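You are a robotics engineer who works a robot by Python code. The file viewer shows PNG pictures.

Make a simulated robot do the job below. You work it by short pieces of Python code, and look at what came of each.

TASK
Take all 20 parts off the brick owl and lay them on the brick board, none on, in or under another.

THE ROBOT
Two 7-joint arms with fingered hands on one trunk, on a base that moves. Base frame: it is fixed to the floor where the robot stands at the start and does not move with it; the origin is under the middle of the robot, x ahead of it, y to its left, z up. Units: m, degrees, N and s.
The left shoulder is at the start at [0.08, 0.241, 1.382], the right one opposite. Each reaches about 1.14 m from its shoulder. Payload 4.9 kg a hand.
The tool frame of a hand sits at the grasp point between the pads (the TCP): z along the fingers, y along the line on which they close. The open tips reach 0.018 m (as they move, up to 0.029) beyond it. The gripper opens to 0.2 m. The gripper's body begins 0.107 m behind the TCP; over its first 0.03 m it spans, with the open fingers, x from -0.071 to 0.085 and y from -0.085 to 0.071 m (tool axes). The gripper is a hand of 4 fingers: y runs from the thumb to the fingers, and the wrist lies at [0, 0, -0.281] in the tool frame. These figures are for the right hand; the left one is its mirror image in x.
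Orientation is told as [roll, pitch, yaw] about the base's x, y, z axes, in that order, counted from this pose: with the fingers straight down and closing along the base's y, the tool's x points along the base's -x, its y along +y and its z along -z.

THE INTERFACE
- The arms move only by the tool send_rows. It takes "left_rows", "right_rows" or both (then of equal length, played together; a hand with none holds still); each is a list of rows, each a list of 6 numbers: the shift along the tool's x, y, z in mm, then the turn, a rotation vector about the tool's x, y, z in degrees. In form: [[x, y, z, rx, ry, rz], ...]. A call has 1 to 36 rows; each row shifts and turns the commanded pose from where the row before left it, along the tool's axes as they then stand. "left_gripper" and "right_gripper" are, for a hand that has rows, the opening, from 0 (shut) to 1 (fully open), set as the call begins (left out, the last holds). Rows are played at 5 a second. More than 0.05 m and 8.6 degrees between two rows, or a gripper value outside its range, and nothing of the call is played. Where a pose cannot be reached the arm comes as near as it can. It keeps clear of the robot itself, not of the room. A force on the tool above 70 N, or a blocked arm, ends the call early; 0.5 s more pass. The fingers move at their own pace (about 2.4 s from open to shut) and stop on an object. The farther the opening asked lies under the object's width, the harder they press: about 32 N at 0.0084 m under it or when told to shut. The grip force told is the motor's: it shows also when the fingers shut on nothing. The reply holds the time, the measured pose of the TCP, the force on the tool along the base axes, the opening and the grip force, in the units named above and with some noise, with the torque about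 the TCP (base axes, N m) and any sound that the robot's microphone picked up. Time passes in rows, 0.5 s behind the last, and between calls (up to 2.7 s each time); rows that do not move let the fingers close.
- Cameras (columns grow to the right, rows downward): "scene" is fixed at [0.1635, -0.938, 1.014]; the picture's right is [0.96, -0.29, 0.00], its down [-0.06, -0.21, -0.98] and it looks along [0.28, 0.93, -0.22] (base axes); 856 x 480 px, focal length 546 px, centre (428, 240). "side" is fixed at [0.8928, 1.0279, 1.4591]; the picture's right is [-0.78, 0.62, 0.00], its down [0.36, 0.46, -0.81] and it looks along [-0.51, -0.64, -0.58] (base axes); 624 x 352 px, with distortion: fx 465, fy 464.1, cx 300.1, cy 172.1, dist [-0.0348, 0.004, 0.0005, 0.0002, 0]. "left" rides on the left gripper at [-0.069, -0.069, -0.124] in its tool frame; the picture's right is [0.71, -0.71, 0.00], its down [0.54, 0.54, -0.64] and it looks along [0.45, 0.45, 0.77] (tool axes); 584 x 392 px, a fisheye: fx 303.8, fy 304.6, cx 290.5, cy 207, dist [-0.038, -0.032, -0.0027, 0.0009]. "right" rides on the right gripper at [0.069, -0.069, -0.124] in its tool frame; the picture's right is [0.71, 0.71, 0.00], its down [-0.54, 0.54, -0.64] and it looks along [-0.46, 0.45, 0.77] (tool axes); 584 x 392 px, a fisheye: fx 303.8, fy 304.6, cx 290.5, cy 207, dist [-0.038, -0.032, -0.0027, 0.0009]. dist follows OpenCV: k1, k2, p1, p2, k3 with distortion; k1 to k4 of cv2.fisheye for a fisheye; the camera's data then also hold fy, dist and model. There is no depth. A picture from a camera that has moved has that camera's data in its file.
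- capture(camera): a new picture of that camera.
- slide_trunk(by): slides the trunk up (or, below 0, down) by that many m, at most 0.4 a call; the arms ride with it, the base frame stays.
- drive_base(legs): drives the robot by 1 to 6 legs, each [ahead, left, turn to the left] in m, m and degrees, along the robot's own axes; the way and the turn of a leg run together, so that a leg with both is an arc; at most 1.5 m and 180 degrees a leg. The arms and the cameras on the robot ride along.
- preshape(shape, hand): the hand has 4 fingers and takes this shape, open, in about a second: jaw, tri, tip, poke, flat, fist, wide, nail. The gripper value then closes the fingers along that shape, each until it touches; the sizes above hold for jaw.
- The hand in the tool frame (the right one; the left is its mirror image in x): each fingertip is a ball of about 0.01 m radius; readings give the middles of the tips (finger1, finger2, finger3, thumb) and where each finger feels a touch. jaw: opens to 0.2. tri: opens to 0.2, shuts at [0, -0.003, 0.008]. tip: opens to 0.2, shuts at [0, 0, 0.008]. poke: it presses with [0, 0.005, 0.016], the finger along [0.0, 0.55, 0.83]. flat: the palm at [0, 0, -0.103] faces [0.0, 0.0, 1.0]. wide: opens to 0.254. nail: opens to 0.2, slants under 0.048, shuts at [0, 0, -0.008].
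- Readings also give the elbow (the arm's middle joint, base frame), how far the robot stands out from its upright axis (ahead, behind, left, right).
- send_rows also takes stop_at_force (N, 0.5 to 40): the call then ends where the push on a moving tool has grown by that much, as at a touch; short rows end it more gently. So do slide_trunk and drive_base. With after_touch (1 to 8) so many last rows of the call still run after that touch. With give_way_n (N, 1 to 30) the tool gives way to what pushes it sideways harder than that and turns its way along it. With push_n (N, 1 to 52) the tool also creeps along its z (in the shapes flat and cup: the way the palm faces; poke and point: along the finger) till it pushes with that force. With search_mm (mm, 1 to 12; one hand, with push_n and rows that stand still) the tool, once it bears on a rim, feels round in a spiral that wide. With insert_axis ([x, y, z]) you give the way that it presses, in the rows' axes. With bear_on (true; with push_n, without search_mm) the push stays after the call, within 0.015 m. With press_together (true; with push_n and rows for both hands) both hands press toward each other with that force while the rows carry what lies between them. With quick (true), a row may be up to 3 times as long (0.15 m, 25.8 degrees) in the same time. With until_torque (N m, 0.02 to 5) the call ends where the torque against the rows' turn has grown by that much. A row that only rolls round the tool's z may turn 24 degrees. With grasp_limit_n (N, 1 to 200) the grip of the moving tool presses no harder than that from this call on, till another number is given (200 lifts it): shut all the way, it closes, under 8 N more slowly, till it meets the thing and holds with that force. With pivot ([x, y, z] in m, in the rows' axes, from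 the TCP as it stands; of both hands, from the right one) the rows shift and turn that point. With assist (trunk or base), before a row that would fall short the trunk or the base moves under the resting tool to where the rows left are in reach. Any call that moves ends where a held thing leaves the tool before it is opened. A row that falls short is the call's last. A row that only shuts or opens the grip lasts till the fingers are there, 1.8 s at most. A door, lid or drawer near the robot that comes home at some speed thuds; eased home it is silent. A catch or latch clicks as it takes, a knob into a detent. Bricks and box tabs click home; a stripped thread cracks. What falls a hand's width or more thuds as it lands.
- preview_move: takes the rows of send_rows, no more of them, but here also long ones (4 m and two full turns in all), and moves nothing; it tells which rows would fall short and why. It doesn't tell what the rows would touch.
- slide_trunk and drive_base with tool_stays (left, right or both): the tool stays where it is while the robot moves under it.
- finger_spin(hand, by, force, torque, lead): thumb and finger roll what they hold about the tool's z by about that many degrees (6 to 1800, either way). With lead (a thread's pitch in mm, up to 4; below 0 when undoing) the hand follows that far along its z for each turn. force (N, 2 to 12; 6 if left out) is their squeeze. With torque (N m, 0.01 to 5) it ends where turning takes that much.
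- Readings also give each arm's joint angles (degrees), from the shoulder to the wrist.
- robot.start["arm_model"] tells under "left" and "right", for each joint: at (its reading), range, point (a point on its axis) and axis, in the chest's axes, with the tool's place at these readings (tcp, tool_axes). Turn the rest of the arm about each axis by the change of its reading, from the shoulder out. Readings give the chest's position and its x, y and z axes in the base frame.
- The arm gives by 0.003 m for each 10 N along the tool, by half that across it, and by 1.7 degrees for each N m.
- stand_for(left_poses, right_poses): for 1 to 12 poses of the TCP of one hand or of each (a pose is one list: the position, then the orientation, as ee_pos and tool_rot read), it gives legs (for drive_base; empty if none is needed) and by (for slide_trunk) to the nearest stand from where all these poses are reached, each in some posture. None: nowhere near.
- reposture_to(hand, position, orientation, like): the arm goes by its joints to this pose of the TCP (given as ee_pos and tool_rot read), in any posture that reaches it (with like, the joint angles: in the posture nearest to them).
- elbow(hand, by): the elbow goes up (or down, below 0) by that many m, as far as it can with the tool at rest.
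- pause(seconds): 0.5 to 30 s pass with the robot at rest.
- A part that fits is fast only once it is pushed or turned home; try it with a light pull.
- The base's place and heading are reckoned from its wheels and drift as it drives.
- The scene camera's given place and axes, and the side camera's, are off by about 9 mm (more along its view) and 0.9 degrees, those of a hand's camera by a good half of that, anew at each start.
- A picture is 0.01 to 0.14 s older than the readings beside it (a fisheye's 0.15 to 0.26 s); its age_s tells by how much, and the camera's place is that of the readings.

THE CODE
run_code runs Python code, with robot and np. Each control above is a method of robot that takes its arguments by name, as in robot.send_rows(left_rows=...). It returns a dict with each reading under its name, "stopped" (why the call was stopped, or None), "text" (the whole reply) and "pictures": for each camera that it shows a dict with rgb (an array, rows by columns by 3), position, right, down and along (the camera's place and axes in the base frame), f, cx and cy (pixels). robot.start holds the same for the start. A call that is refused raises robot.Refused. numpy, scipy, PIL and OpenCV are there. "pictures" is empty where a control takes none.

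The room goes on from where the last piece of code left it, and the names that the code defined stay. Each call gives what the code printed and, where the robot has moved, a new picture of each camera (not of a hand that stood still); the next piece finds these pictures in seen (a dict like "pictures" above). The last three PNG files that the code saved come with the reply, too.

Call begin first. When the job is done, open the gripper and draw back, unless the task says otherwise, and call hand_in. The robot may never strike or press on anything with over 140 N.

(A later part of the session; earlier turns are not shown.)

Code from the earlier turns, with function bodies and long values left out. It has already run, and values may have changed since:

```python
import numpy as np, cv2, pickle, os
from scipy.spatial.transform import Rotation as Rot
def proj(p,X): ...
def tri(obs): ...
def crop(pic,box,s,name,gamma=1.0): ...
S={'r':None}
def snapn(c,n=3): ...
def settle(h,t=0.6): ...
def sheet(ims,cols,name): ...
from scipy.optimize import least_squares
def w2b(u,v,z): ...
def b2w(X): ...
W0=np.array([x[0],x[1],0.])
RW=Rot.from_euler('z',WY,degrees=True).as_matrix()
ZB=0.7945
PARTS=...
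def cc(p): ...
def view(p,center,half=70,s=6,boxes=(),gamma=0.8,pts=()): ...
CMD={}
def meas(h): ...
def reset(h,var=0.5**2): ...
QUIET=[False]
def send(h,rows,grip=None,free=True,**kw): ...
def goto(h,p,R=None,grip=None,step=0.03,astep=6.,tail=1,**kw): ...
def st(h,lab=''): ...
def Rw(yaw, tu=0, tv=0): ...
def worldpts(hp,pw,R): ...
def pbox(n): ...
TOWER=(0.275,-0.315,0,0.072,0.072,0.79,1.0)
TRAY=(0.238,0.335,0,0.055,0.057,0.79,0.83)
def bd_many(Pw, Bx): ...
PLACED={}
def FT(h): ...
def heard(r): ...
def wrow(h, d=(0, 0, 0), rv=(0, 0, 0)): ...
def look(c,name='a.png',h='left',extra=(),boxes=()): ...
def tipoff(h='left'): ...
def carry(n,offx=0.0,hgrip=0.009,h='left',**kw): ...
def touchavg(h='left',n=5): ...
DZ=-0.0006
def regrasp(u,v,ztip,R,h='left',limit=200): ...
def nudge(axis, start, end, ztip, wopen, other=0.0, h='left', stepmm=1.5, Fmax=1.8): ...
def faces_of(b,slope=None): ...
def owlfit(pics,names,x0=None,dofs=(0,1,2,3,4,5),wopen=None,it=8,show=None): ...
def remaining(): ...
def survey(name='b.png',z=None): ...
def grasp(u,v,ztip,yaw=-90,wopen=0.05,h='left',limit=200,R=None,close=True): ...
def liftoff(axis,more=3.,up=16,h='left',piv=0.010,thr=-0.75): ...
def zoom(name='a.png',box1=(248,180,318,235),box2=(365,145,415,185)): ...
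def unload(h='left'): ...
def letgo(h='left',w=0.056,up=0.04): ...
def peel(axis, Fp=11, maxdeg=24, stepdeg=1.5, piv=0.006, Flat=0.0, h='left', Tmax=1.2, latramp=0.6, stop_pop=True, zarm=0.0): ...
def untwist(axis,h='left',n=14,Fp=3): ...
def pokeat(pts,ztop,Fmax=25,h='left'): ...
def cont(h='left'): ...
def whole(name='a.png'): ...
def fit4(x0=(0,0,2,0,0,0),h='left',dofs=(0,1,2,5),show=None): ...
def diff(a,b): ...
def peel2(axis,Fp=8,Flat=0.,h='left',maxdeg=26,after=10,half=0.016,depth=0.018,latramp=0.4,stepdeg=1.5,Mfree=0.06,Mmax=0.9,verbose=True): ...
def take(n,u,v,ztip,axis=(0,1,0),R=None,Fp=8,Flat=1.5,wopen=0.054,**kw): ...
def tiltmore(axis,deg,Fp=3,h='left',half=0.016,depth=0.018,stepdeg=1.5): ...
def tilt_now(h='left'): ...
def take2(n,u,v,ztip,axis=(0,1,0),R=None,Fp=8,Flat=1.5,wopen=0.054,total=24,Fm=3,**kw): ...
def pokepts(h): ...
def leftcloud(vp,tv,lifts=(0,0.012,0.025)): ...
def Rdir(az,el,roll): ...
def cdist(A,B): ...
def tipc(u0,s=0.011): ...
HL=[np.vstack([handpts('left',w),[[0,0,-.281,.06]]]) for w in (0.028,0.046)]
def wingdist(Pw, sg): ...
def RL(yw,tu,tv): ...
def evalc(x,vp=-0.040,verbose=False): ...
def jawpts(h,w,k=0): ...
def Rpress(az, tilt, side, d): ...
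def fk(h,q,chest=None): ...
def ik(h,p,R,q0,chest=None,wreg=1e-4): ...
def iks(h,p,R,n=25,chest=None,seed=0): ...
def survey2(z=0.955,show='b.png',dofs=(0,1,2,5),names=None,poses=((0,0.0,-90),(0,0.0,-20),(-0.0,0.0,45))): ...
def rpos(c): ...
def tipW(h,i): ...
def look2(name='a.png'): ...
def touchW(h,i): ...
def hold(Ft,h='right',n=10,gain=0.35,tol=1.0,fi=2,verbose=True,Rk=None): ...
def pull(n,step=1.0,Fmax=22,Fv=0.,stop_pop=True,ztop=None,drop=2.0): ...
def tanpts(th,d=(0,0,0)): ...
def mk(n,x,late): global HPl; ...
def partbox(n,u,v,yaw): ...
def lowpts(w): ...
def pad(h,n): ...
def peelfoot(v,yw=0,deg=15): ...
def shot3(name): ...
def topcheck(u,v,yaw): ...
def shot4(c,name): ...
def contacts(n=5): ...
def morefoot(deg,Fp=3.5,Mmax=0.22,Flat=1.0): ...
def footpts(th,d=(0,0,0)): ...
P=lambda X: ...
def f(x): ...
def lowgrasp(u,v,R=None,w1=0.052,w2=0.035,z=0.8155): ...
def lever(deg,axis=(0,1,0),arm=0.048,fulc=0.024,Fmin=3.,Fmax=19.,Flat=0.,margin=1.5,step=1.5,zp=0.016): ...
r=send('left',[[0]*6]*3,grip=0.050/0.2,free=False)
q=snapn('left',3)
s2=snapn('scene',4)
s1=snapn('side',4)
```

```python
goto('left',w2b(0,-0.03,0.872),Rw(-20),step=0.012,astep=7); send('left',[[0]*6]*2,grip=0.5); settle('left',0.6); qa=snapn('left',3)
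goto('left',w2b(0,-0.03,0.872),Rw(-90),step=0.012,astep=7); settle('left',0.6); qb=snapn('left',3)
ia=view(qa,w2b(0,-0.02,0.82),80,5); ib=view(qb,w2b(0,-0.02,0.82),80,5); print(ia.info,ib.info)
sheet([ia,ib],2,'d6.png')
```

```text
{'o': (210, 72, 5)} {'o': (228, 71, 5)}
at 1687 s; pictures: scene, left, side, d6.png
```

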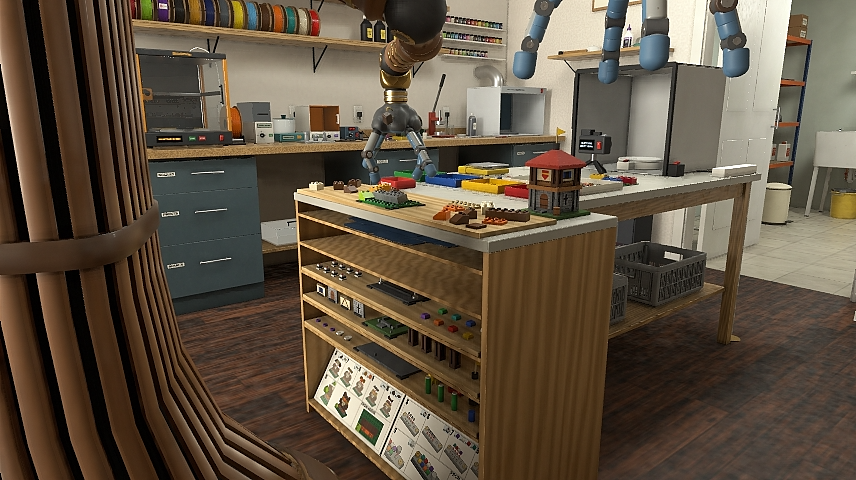

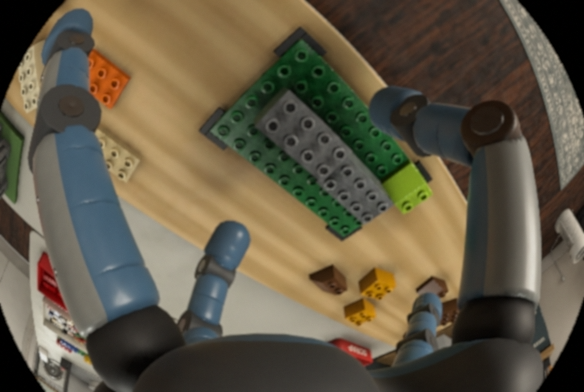

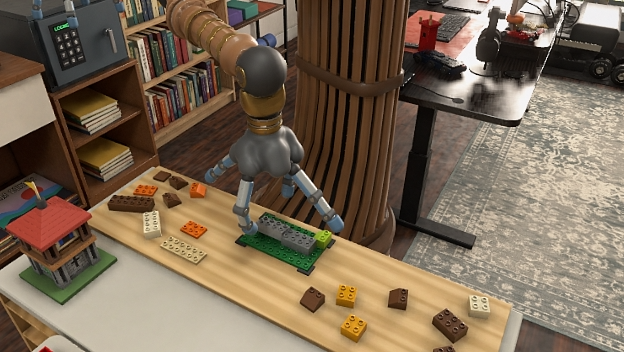

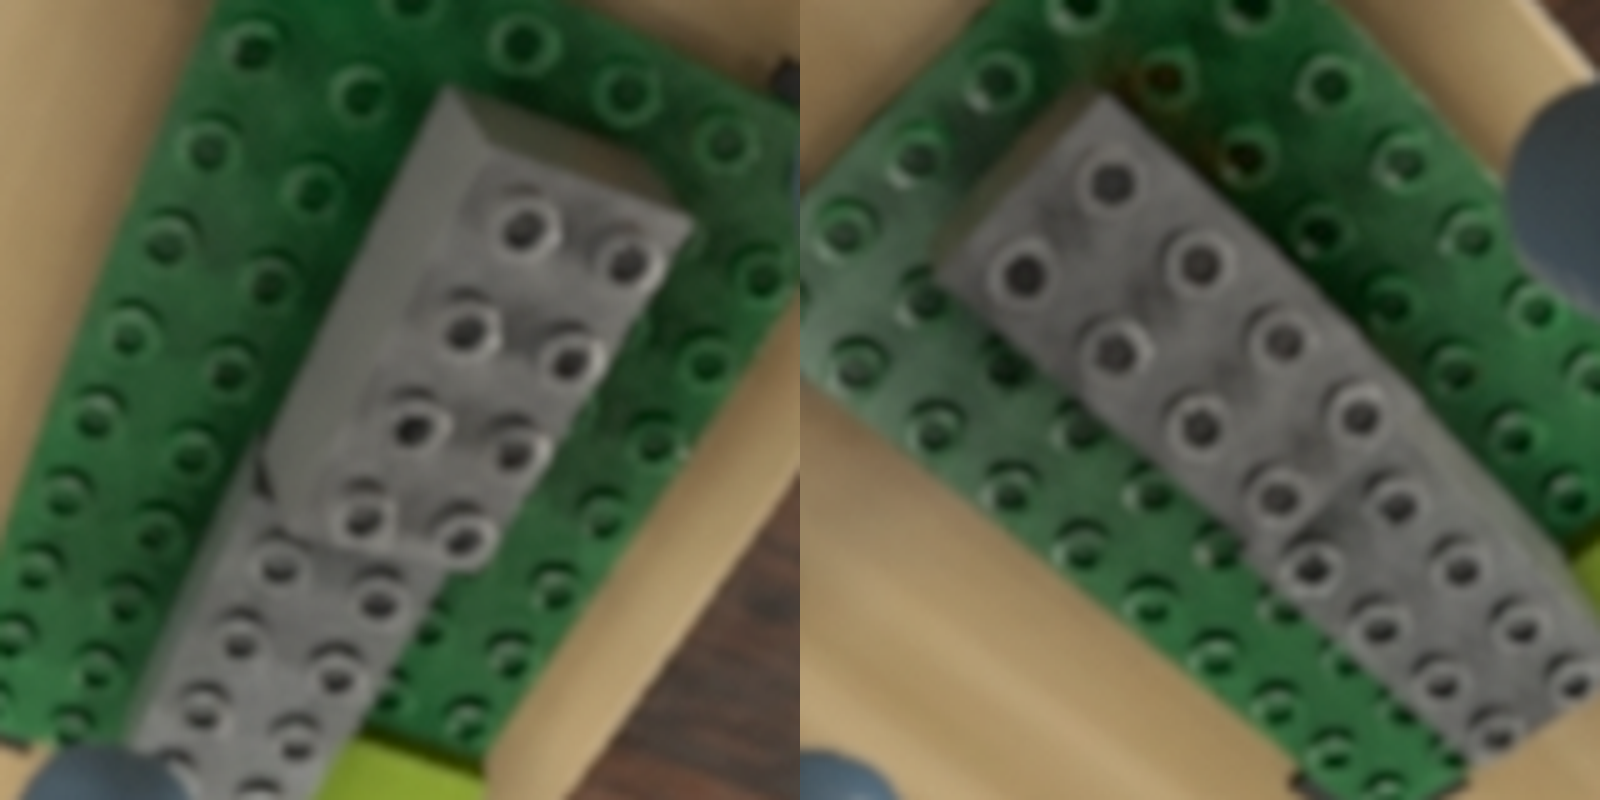

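```python
def pix(im,pts,dx=0):
    x0,y0,s=im.info['o']; return (np.array(pts,float)-[dx,0])/s+[x0-.5,y0-.5]
pa=pix(ia,[(628,262),(568,362),(515,452),(462,538),(525,230),(467,332),(413,428),(362,518)])
pb=pix(ib,[(1112,184),(1200,265),(1283,343),(1360,415),(1025,274),(1115,353),(1200,428),(1278,497)],800)
st8=np.array([[a,b,0.0192+0.0036] for a in(-.008,.008) for b in(-.024,-.008,.008,.024)])
def gp(x,P=st8): return P@Rot.from_rotvec(x[3:],degrees=True).as_matrix().T+x[:3]/1000
sol=least_squares(lambda x:np.r_[(proj(cc(qa),W0+gp(x)@RW.T)-pa).ravel(),(proj(cc(qb),W0+gp(x)@RW.T)-pb).ravel()],[0,-30,802,0,-10,0]); print(np.round(sol.x,1),np.abs(sol.fun).max()); XG=sol.x
print(np.round(gp(XG,np.array([[a,b,c] for c in(0,.0192) for a in(-.016,.016) for b in(-.032,.032)]))*1000,1))
# reference: left grey
pa2=pix(ia,[(380,603),(338,677),(297,743),(280,567),(240,642),(203,710)]); pb2=pix(ib,[(1396,505),(1462,568),(1522,630),(1312,568),(1380,630),(1442,687)],800)
for a,b in zip(pa2,pb2): print(np.round(b2w(tri([(cc(qa),a),(cc(qb),b)])[0])*1000,1))
```

```text
[ -1.6 -30.3 804.6  -0.8 -15.6  -0.2] 0.38262501296291873
[[-17.1 -62.2 800.7]
 [-16.8   1.8 799.8]
 [ 13.7 -62.3 809.3]
 [ 14.    1.7 808.5]
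 [-22.3 -62.  819.2]
 [-22.    2.  818.3]
 [  8.5 -62.  827.8]
 [  8.8   2.  826.9]]
[ -9.6   9.6 823.6]
[ -9.7  25.6 823.3]
[ -9.4  42.  822.7]
[  6.3   9.5 823.8]
[  6.5  25.7 823.3]
[  6.8  42.  822.6]
at 1687 s; pictures: none, as the robot has not moved
```

```python
def roll(deg,hinge,axis,Fp=3.5,Mmax=0.25,step=1.5,Flat=0.):
    ax=np.array(axis,float); lean=np.cross(ax,[0,0,1]); hinge=np.array(hinge,float); QUIET[0]=True; w0=S['r']['left_grip_width']; ok=True
    for i in range(int(round(deg/step))):
        F,T=FT('left'); c=CMD['left']; pv=c['R'].T@(w2b(*(hinge-[0,0,0.3e-3*F[2]]))-c['p'])
        r=send('left',[wrow('left',lean*np.clip((F@lean-Flat)*0.2,-.7,.7)+ax*np.clip(F@ax*0.1,-.4,.4)+[0,0,np.clip((F[2]-Fp)*0.2,-.7,.7)],ax*step)]+[[0]*6]*3,free=False,pivot=[float(x) for x in pv])
        F,T=FT('left'); M=-(T+np.cross(b2w(meas('left')[0])-hinge,F))@ax
        print('  %.1f'%tilt_now(),np.round(F,1),'M %.2f'%M,'w %.1f'%(r['left_grip_width']*1000),touchW('left',1),touchW('left',3),heard(r),r['stopped'] or '')
        if r['stopped'] or r['left_grip_width']<w0-0.003 or M>Mmax: ok=False; break
    QUIET[0]=False; return ok
def lifttest(n=4,s=1.3):
    QUIET[0]=True
    for i in range(n): r=send('left',[wrow('left',(0,0,s))]+[[0]*6]*3,free=False); print(np.round(FT('left')[0],1),heard(r))
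    QUIET[0]=False; st('left')
if grasp(-0.0053,-0.0303,0.8160-DZ,R=RL(0,-7,0),wopen=0.046,limit=14):
    print(contacts(3),tipW('left',1),tipW('left',3))
    if roll(12,(-0.0174,-0.030,0.7988),(0,-1,0),Fp=3): lifttest(5)
whole('b.png')
```

```text
at t=1694.9 cmd=[ -6.2 -30.3 823.1] W=[ -7.5 -30.6 825.3] rpy=[  6.8   0.1 -90. ] F=[-1.4  0.2  2.3] T=[-0.04 -0.04 -0.01] w=47.0 g=0.1 touch=[None, None, None, [-0.9, -34.2, 19.2]]
shut t=1697.0 cmd=[ -6.2 -30.3 823.1] W=[ -7.3 -30.5 825.4] rpy=[  7.1  -0.  -90. ] F=[-0.8 -0.1  5.9] T=[0.4  0.03 0.07] w=15.5 g=14.3 touch=None
[ 13.7 -30.4 818.2 -18.4 -30.7 816.4] [ 0.0179 -0.0307  0.8189] [-0.021  -0.0302  0.8151]
  8.5 [-0.6  0.3  6. ] M 0.07 w 14.9 None None [] 
  10.0 [-2.6 -0.5 13.6] M -0.08 w 14.4 None [-14.2 -30.5 818.3] ['heard: click, click'] 
  11.5 [-3.4 -1.  12.4] M -0.13 w 14.9 [ -3.8 -33.4 818.1] [-14.9 -31.1 815.6] [] 
  13.0 [-1.3 -0.1  9.3] M -0.05 w 14.9 [ -2.9 -33.6 818.6] [-14.4 -31.  814.9] [] 
  14.5 [-2.3 -0.3  6.8] M -0.05 w 14.9 [ -3.7 -36.3 820.6] [-15.1 -30.3 815.1] [] 
  16.0 [-0.8  0.8  3.9] M -0.01 w 14.6 [ -4.2 -34.  820.1] [-16.3 -31.  817. ] [] 
  17.5 [0.5 0.6 3.5] M 0.02 w 14.4 [ -4.6 -33.9 820.3] [-14.9 -29.6 816.4] [] 
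  19.0 [0.9 0.  1.8] M 0.04 w 13.7 [ -5.4 -33.  821.4] [-15.6 -31.3 817.7] [] 
[ 1.4 -0.4  1.5] []
[ 0.2  0.1 -0.2] []
[-0.1  0.1  0.2] []
[-0.3 -0.1 -0.4] []
[-1.4 -0.4  0. ] []
 t=1712.8 cmd=[-15.7 -30.6 835.5] W=[-15.3 -30.4 834.4] rpy=[ 18.8   0.  -90.2] F=[-1.4 -0.4  0. ] T=[-0.04  0.05  0.04] w=0.8 g=14.3 touch=None
at 1713 s; pictures: scene, left, side, b.png
```

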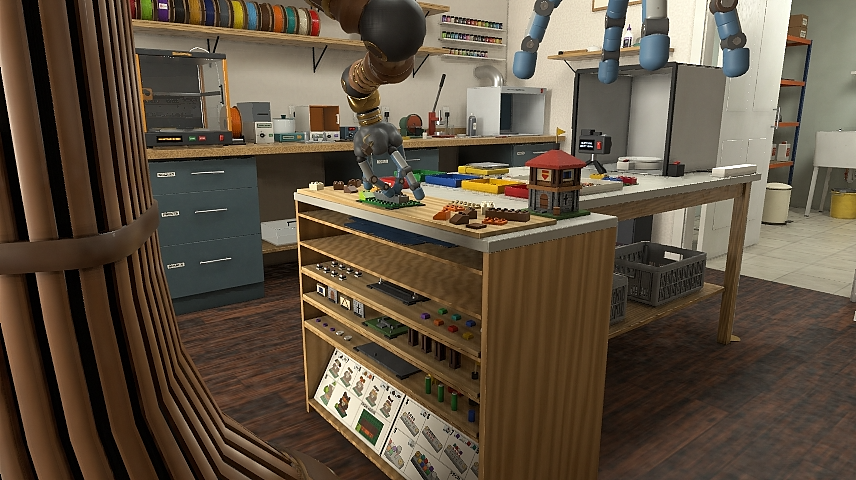

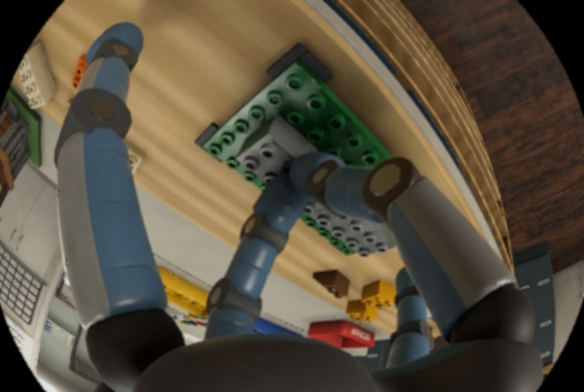

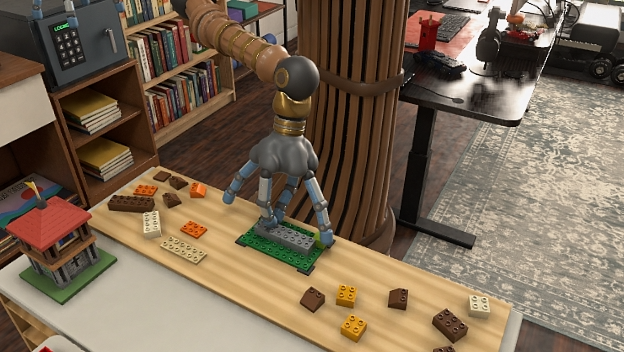

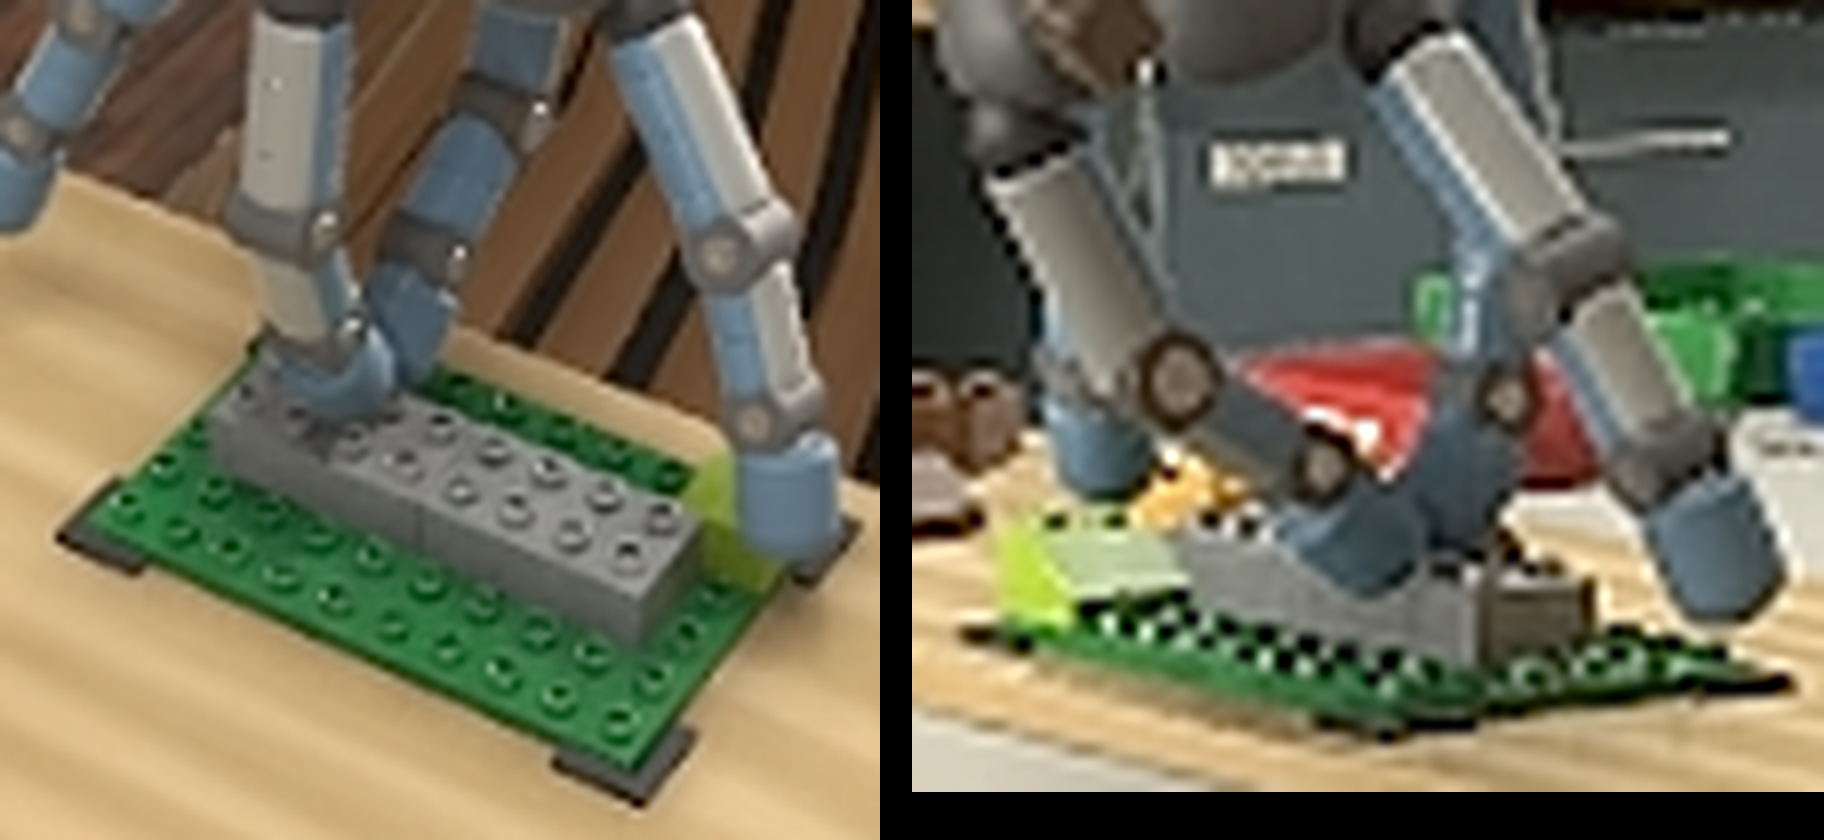

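```python
r=send('left',[[0]*6]*3,grip=0.046/0.2,free=False); reset('left')
goto('left',CMD['left']['p']+[0,0,0.025],step=0.008); goto('left',w2b(0,-0.03,0.872),Rw(-90),step=0.012)
def probe(n=4):
    for i in range(n):
        r=settle('left',0.5); ft=np.array(r['left_fingertips'])*1000
        print('   w %.1f g %.1f'%(r['left_grip_width']*1000,r['left_grasp_force']),'gap %.1f'%(ft[1,1]-ft[3,1]-20),'tipz',ft[[1,3],2],'F',np.round(np.array(r['left_contact_force'])@RW,1),'T',np.round(FT('left')[1],2),[touchW('left',k) for k in range(4)],heard(r))
grasp(-0.001,-0.030,0.8152-DZ,wopen=0.046,close=False); probe(1)
send('left',[[0]*6]*3,grip=0.0,grasp_limit_n=6,free=False); probe(4)
```

```text
at t=1723.9 cmd=[ -1.1 -30.1 822.4] W=[ -1.9 -30.6 822.3] rpy=[ -0.2   0.1 -89.7] F=[ 0.1 -0.   0.5] T=[ 0.01 -0.01 -0.04] w=45.7 g=0.1 touch=None
   w 45.7 g 0.1 gap 47.5 tipz [7.4 8.2] F [-0.2 -0.8 -0.4] T [-0.01 -0.02  0.06] [None, None, None, None] []
   w 23.4 g 5.5 gap 22.2 tipz [8.2 8.1] F [ 0.5  0.6 -0.1] T [-0.04  0.   -0.02] [None, array([ 14.5, -31.1, 814.8]), None, array([-17. , -30.9, 814.3])] []
   w 23.4 g 5.5 gap 22.2 tipz [8.2 8.1] F [-0.   0.8  0.3] T [0.02 0.02 0.01] [None, array([ 14.2, -31. , 814.1]), None, array([-16.2, -30.5, 813.8])] []
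   w 23.4 g 5.8 gap 22.2 tipz [8.2 8.1] F [ 0.4 -0.3 -0.8] T [-0.   -0.04  0.01] [None, array([ 14.3, -30.3, 814.1]), None, array([-16.3, -31. , 814.2])] []
   w 23.4 g 5.3 gap 22.2 tipz [8.2 8.1] F [1.1 0.  1.4] T [-0.04  0.01 -0.01] [None, array([ 13.6, -30.6, 813.4]), None, array([-17.6, -30.4, 814.2])] []
at 1728 s; pictures: scene, left, side
```

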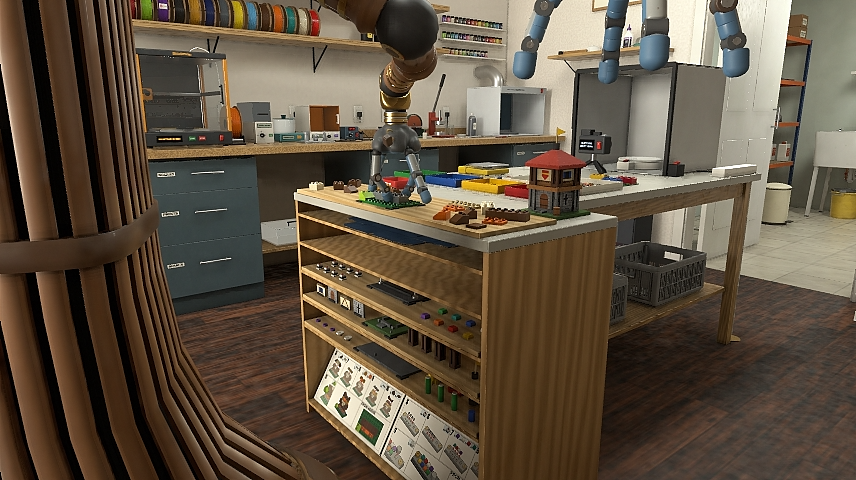

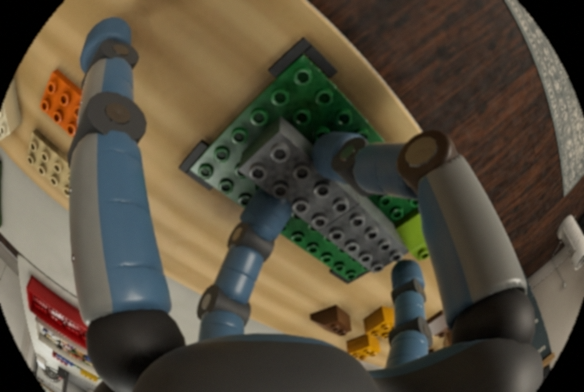

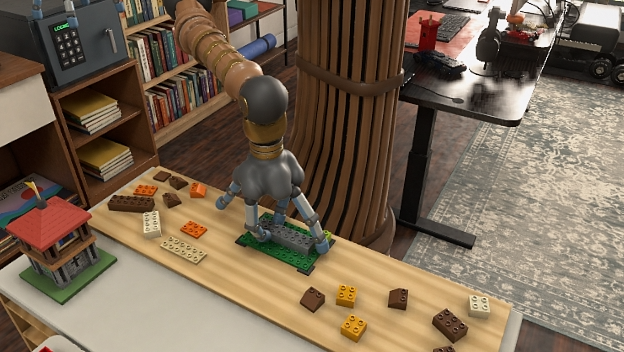

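```python
for lim in (10,15,22,200):
    r=send('left',[[0]*6]*2,grip=0.0,grasp_limit_n=lim,free=False); print(lim); probe(2)
    t=S['r'].get('left_touch')
    if not t or S['r']['left_grip_width']<0.020: send('left',[[0]*6]*2,grip=0.046/0.2,free=False); print('opened'); break
```

```text
10
   w 23.2 g 10.1 gap 22.2 tipz [8.2 8.1] F [-0.6 -0.2 -1. ] T [ 0.01  0.04 -0.01] [None, array([ 15.8, -30.3, 813.1]), None, array([-17.3, -30.4, 813.9])] []
   w 23.2 g 10.0 gap 22.2 tipz [8.2 8.1] F [-0.  -0.1  0.5] T [-0.01 -0.03  0.  ] [None, array([ 15.4, -31.3, 814.1]), None, array([-16.6, -30.4, 814.5])] []
15
   w 23.2 g 14.9 gap 21.3 tipz [8.2 6.8] F [-0.5  0.1 -0.1] T [-0.    0.02 -0.01] [None, array([ 16.1, -30.1, 813.4]), None, array([-17.4, -31.1, 815.4])] []
   w 23.2 g 14.8 gap 21.3 tipz [8.2 6.8] F [ 0.5 -0.1 -0.3] T [ 0.02  0.02 -0.04] [None, array([ 15.3, -30.4, 814.2]), None, array([-16.8, -30.9, 815.5])] []
22
   w 23.1 g 21.8 gap 19.8 tipz [8.3 6.8] F [0.4 0.4 0.3] T [-0.04 -0.01 -0.02] [None, array([ 14.9, -30. , 813.8]), None, array([-17.2, -29.8, 815.5])] []
   w 23.1 g 21.5 gap 19.8 tipz [8.3 6.8] F [ 0.4 -0.   0. ] T [-0.01 -0.02  0.  ] [None, array([ 15.1, -30.5, 814.6]), None, array([-17.4, -31. , 815.1])] []
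200
   w 23.3 g 31.8 gap 18.9 tipz [8.3 5.7] F [-0.2  0.4 -0.2] T [0.01 0.01 0.  ] [None, array([ 15.2, -30.9, 814.4]), None, array([-16.3, -30.8, 815.5])] []
   w 23.3 g 32.0 gap 18.9 tipz [8.3 5.7] F [-0.5  0.1 -0.6] T [-0.   -0.01  0.  ] [None, array([ 15.4, -30.6, 814.6]), None, array([-16. , -30.7, 815.3])] []
at 1734 s; pictures: scene, side
```

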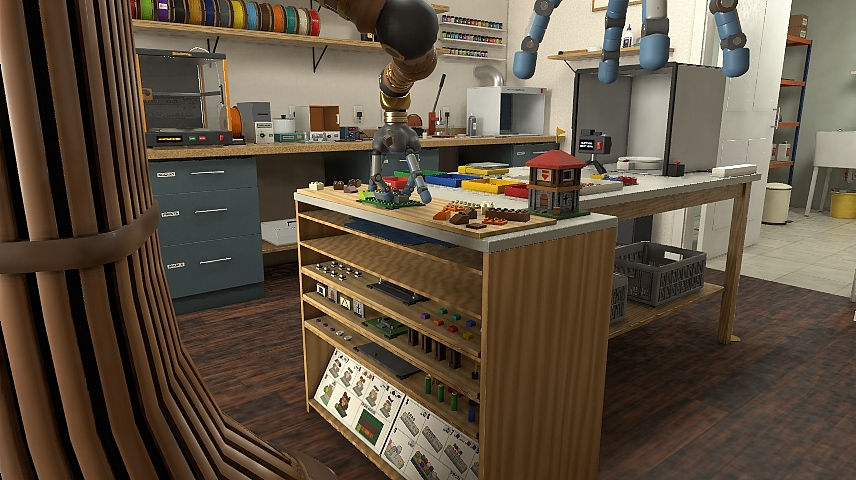

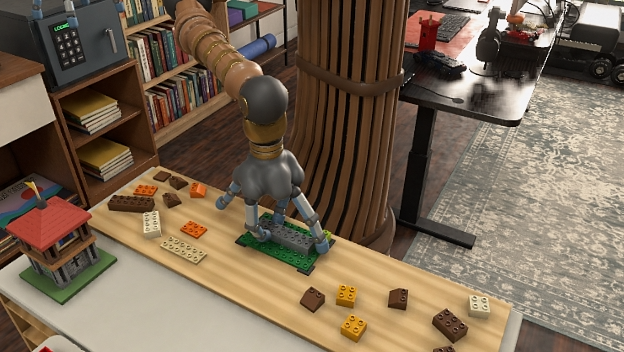

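```python
send('left',[[0]*6]*3,grip=0.046/0.2,free=False); reset('left'); goto('left',w2b(0,-0.03,0.875),Rw(-90),step=0.012); goto('left',w2b(0,0.08,0.93),Rw(-90),step=0.03)
def obstacles(skip=()):
    return np.array([pbox(n) for n in remaining() if n not in skip]+[(0,0,0,.055,.087,ZB,0.8035),(0.046,0,0,.114,.42,0.7,ZB),(0.3,0,0,.385,.46,0.0,0.785),TOWER,TRAY]+[partbox(n,*PLACED[n]) for n in PLACED])
def search_press(h,P,other,azs,OBS,ws=(0.12,0.16,0.2),k=3,top=8):
    res=[]
    for w in ws:
        JP_,nt_,tip,d=jawpts(h,w,k)
        for az in azs:
            for tilt in (0,8,16,24,32):
                for side in (-16,-8,0,8,16):
                    R=Rpress(az,tilt,side,d); M=RW.T@R; Q=worldpts(JP_,P-M@tip,R); far=np.linalg.norm(Q[:,:3]-P,axis=1)>0.045
                    d0=cdist(Q[~far],other); d1=cdist(Q[far],other); d2=bd_many(Q[far][None],OBS).min()
                    res.append((min(d1,d2*1.5,d0*2),d0,d1,d2,w,az,tilt,side,np.linalg.norm((M@(JP_[0,:3]-tip))[:2])))
    res.sort(reverse=True)
    for r_ in res[:top]: print(np.round(np.array(r_)*[1000,1000,1000,1000,1000,1,1,1,1000],1))
    return res
LCg=np.vstack([worldpts(HL[i],np.array([0,0.011,0.822+l]),Rw(-90)) for i,l in((0,0),(1,0),(0,0.02),(1,0.04))])
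for vp in (-0.014,-0.030,-0.046):
    print(vp); rs=search_press('right',np.array([-0.001,vp,0.8285]),LCg,(20,30,40,50,60),obstacles(),top=4)
```

```text
-0.014
[  2.8   2.6   2.8   9.3 200.   20.   24.  -16.   96.2]
[  1.2   2.9   2.5   0.8 160.   20.   32.  -16.   90. ]
[ -0.9   5.7  -0.9   1.  160.   30.   32.  -16.   90. ]
[ -2.5   6.4  -2.5   9.3 200.   30.   24.  -16.   96.2]
-0.03
[  4.   17.7   4.    9.3 200.   20.   24.  -16.   96.2]
[  3.4  23.3   3.4   9.3 200.   50.   24.  -16.   96.2]
[  1.4  20.4   2.    1.  160.   30.   32.  -16.   90. ]
[  1.2  17.2   4.6   0.8 160.   20.   32.  -16.   90. ]
-0.046
[ 12.8  14.   12.8   9.3 200.   50.   24.  -16.   96.2]
[  7.4  17.4   7.4   9.3 200.   40.   24.  -16.   96.2]
[  4.5  23.9   4.5   9.3 200.   20.   24.  -16.   96.2]
[  3.5  20.8   3.5   9.3 200.   30.   24.  -16.   96.2]
at 1740 s; pictures: scene, left, side
```

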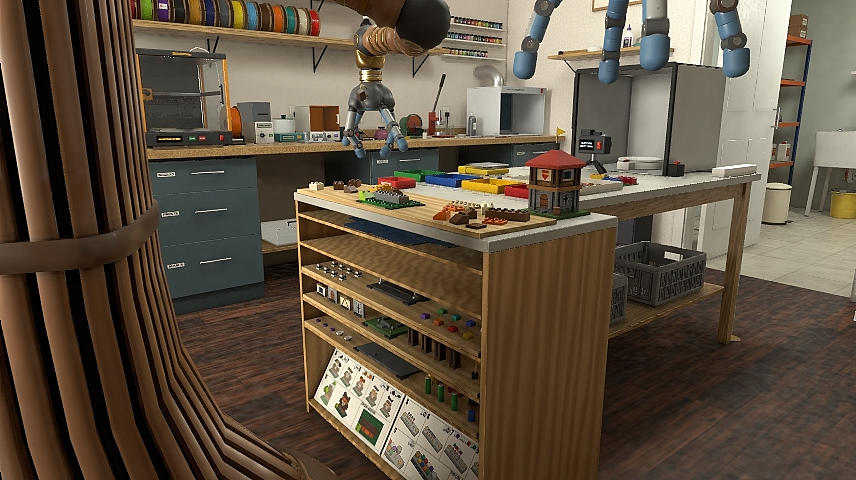

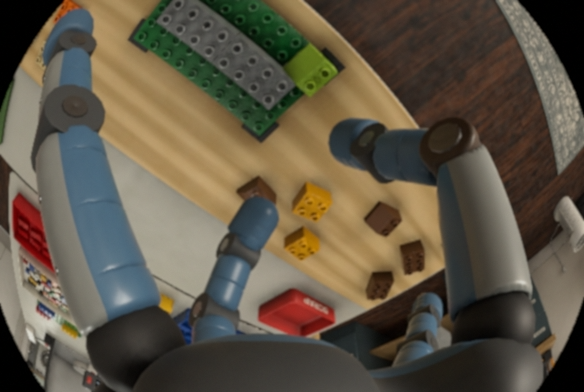

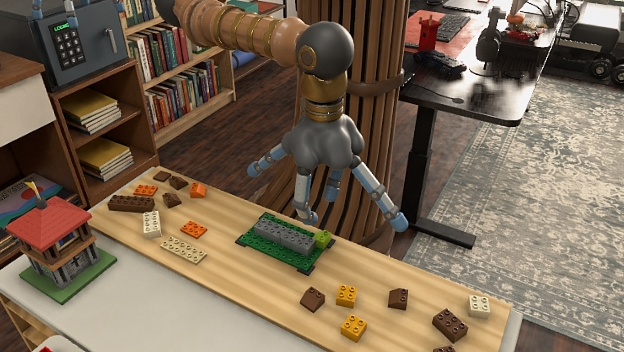

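```python
import inspect, time
from PIL import Image
for cam in ['left','side','scene']:
    r_=robot.capture(camera=cam)
    p=r_['pictures'][cam]
    im=Image.fromarray(p['rgb']); im=im.resize((im.width*2,im.height*2),Image.LANCZOS); im.save(f'ctx2_{cam}.png')
print(r_['text'])
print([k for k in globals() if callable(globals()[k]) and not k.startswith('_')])
```

```text
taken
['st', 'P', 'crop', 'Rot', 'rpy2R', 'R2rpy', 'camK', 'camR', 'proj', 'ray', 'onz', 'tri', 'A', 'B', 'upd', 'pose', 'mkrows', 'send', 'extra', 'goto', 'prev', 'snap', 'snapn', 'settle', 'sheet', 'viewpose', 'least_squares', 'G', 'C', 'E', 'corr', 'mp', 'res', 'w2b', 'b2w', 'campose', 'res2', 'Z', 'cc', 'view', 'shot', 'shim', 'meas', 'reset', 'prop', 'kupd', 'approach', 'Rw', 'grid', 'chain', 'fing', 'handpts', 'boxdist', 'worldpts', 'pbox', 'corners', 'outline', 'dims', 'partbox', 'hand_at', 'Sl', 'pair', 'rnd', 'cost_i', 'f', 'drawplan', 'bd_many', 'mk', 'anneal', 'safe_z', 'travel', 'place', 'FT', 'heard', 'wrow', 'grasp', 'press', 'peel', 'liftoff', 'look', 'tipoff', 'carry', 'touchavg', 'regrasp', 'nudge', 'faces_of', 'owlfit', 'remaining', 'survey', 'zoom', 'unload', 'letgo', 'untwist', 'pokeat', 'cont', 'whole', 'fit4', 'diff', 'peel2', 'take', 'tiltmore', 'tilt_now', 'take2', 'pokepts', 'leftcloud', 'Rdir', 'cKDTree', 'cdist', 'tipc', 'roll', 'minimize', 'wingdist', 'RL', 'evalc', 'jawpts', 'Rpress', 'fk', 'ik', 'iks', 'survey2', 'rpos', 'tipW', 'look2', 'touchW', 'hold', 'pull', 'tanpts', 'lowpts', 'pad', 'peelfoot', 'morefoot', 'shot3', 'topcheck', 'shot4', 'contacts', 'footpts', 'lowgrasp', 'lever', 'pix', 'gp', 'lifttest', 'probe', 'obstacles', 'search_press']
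at 1740 s; pictures: ctx2_left.png, ctx2_side.png, ctx2_scene.png
```

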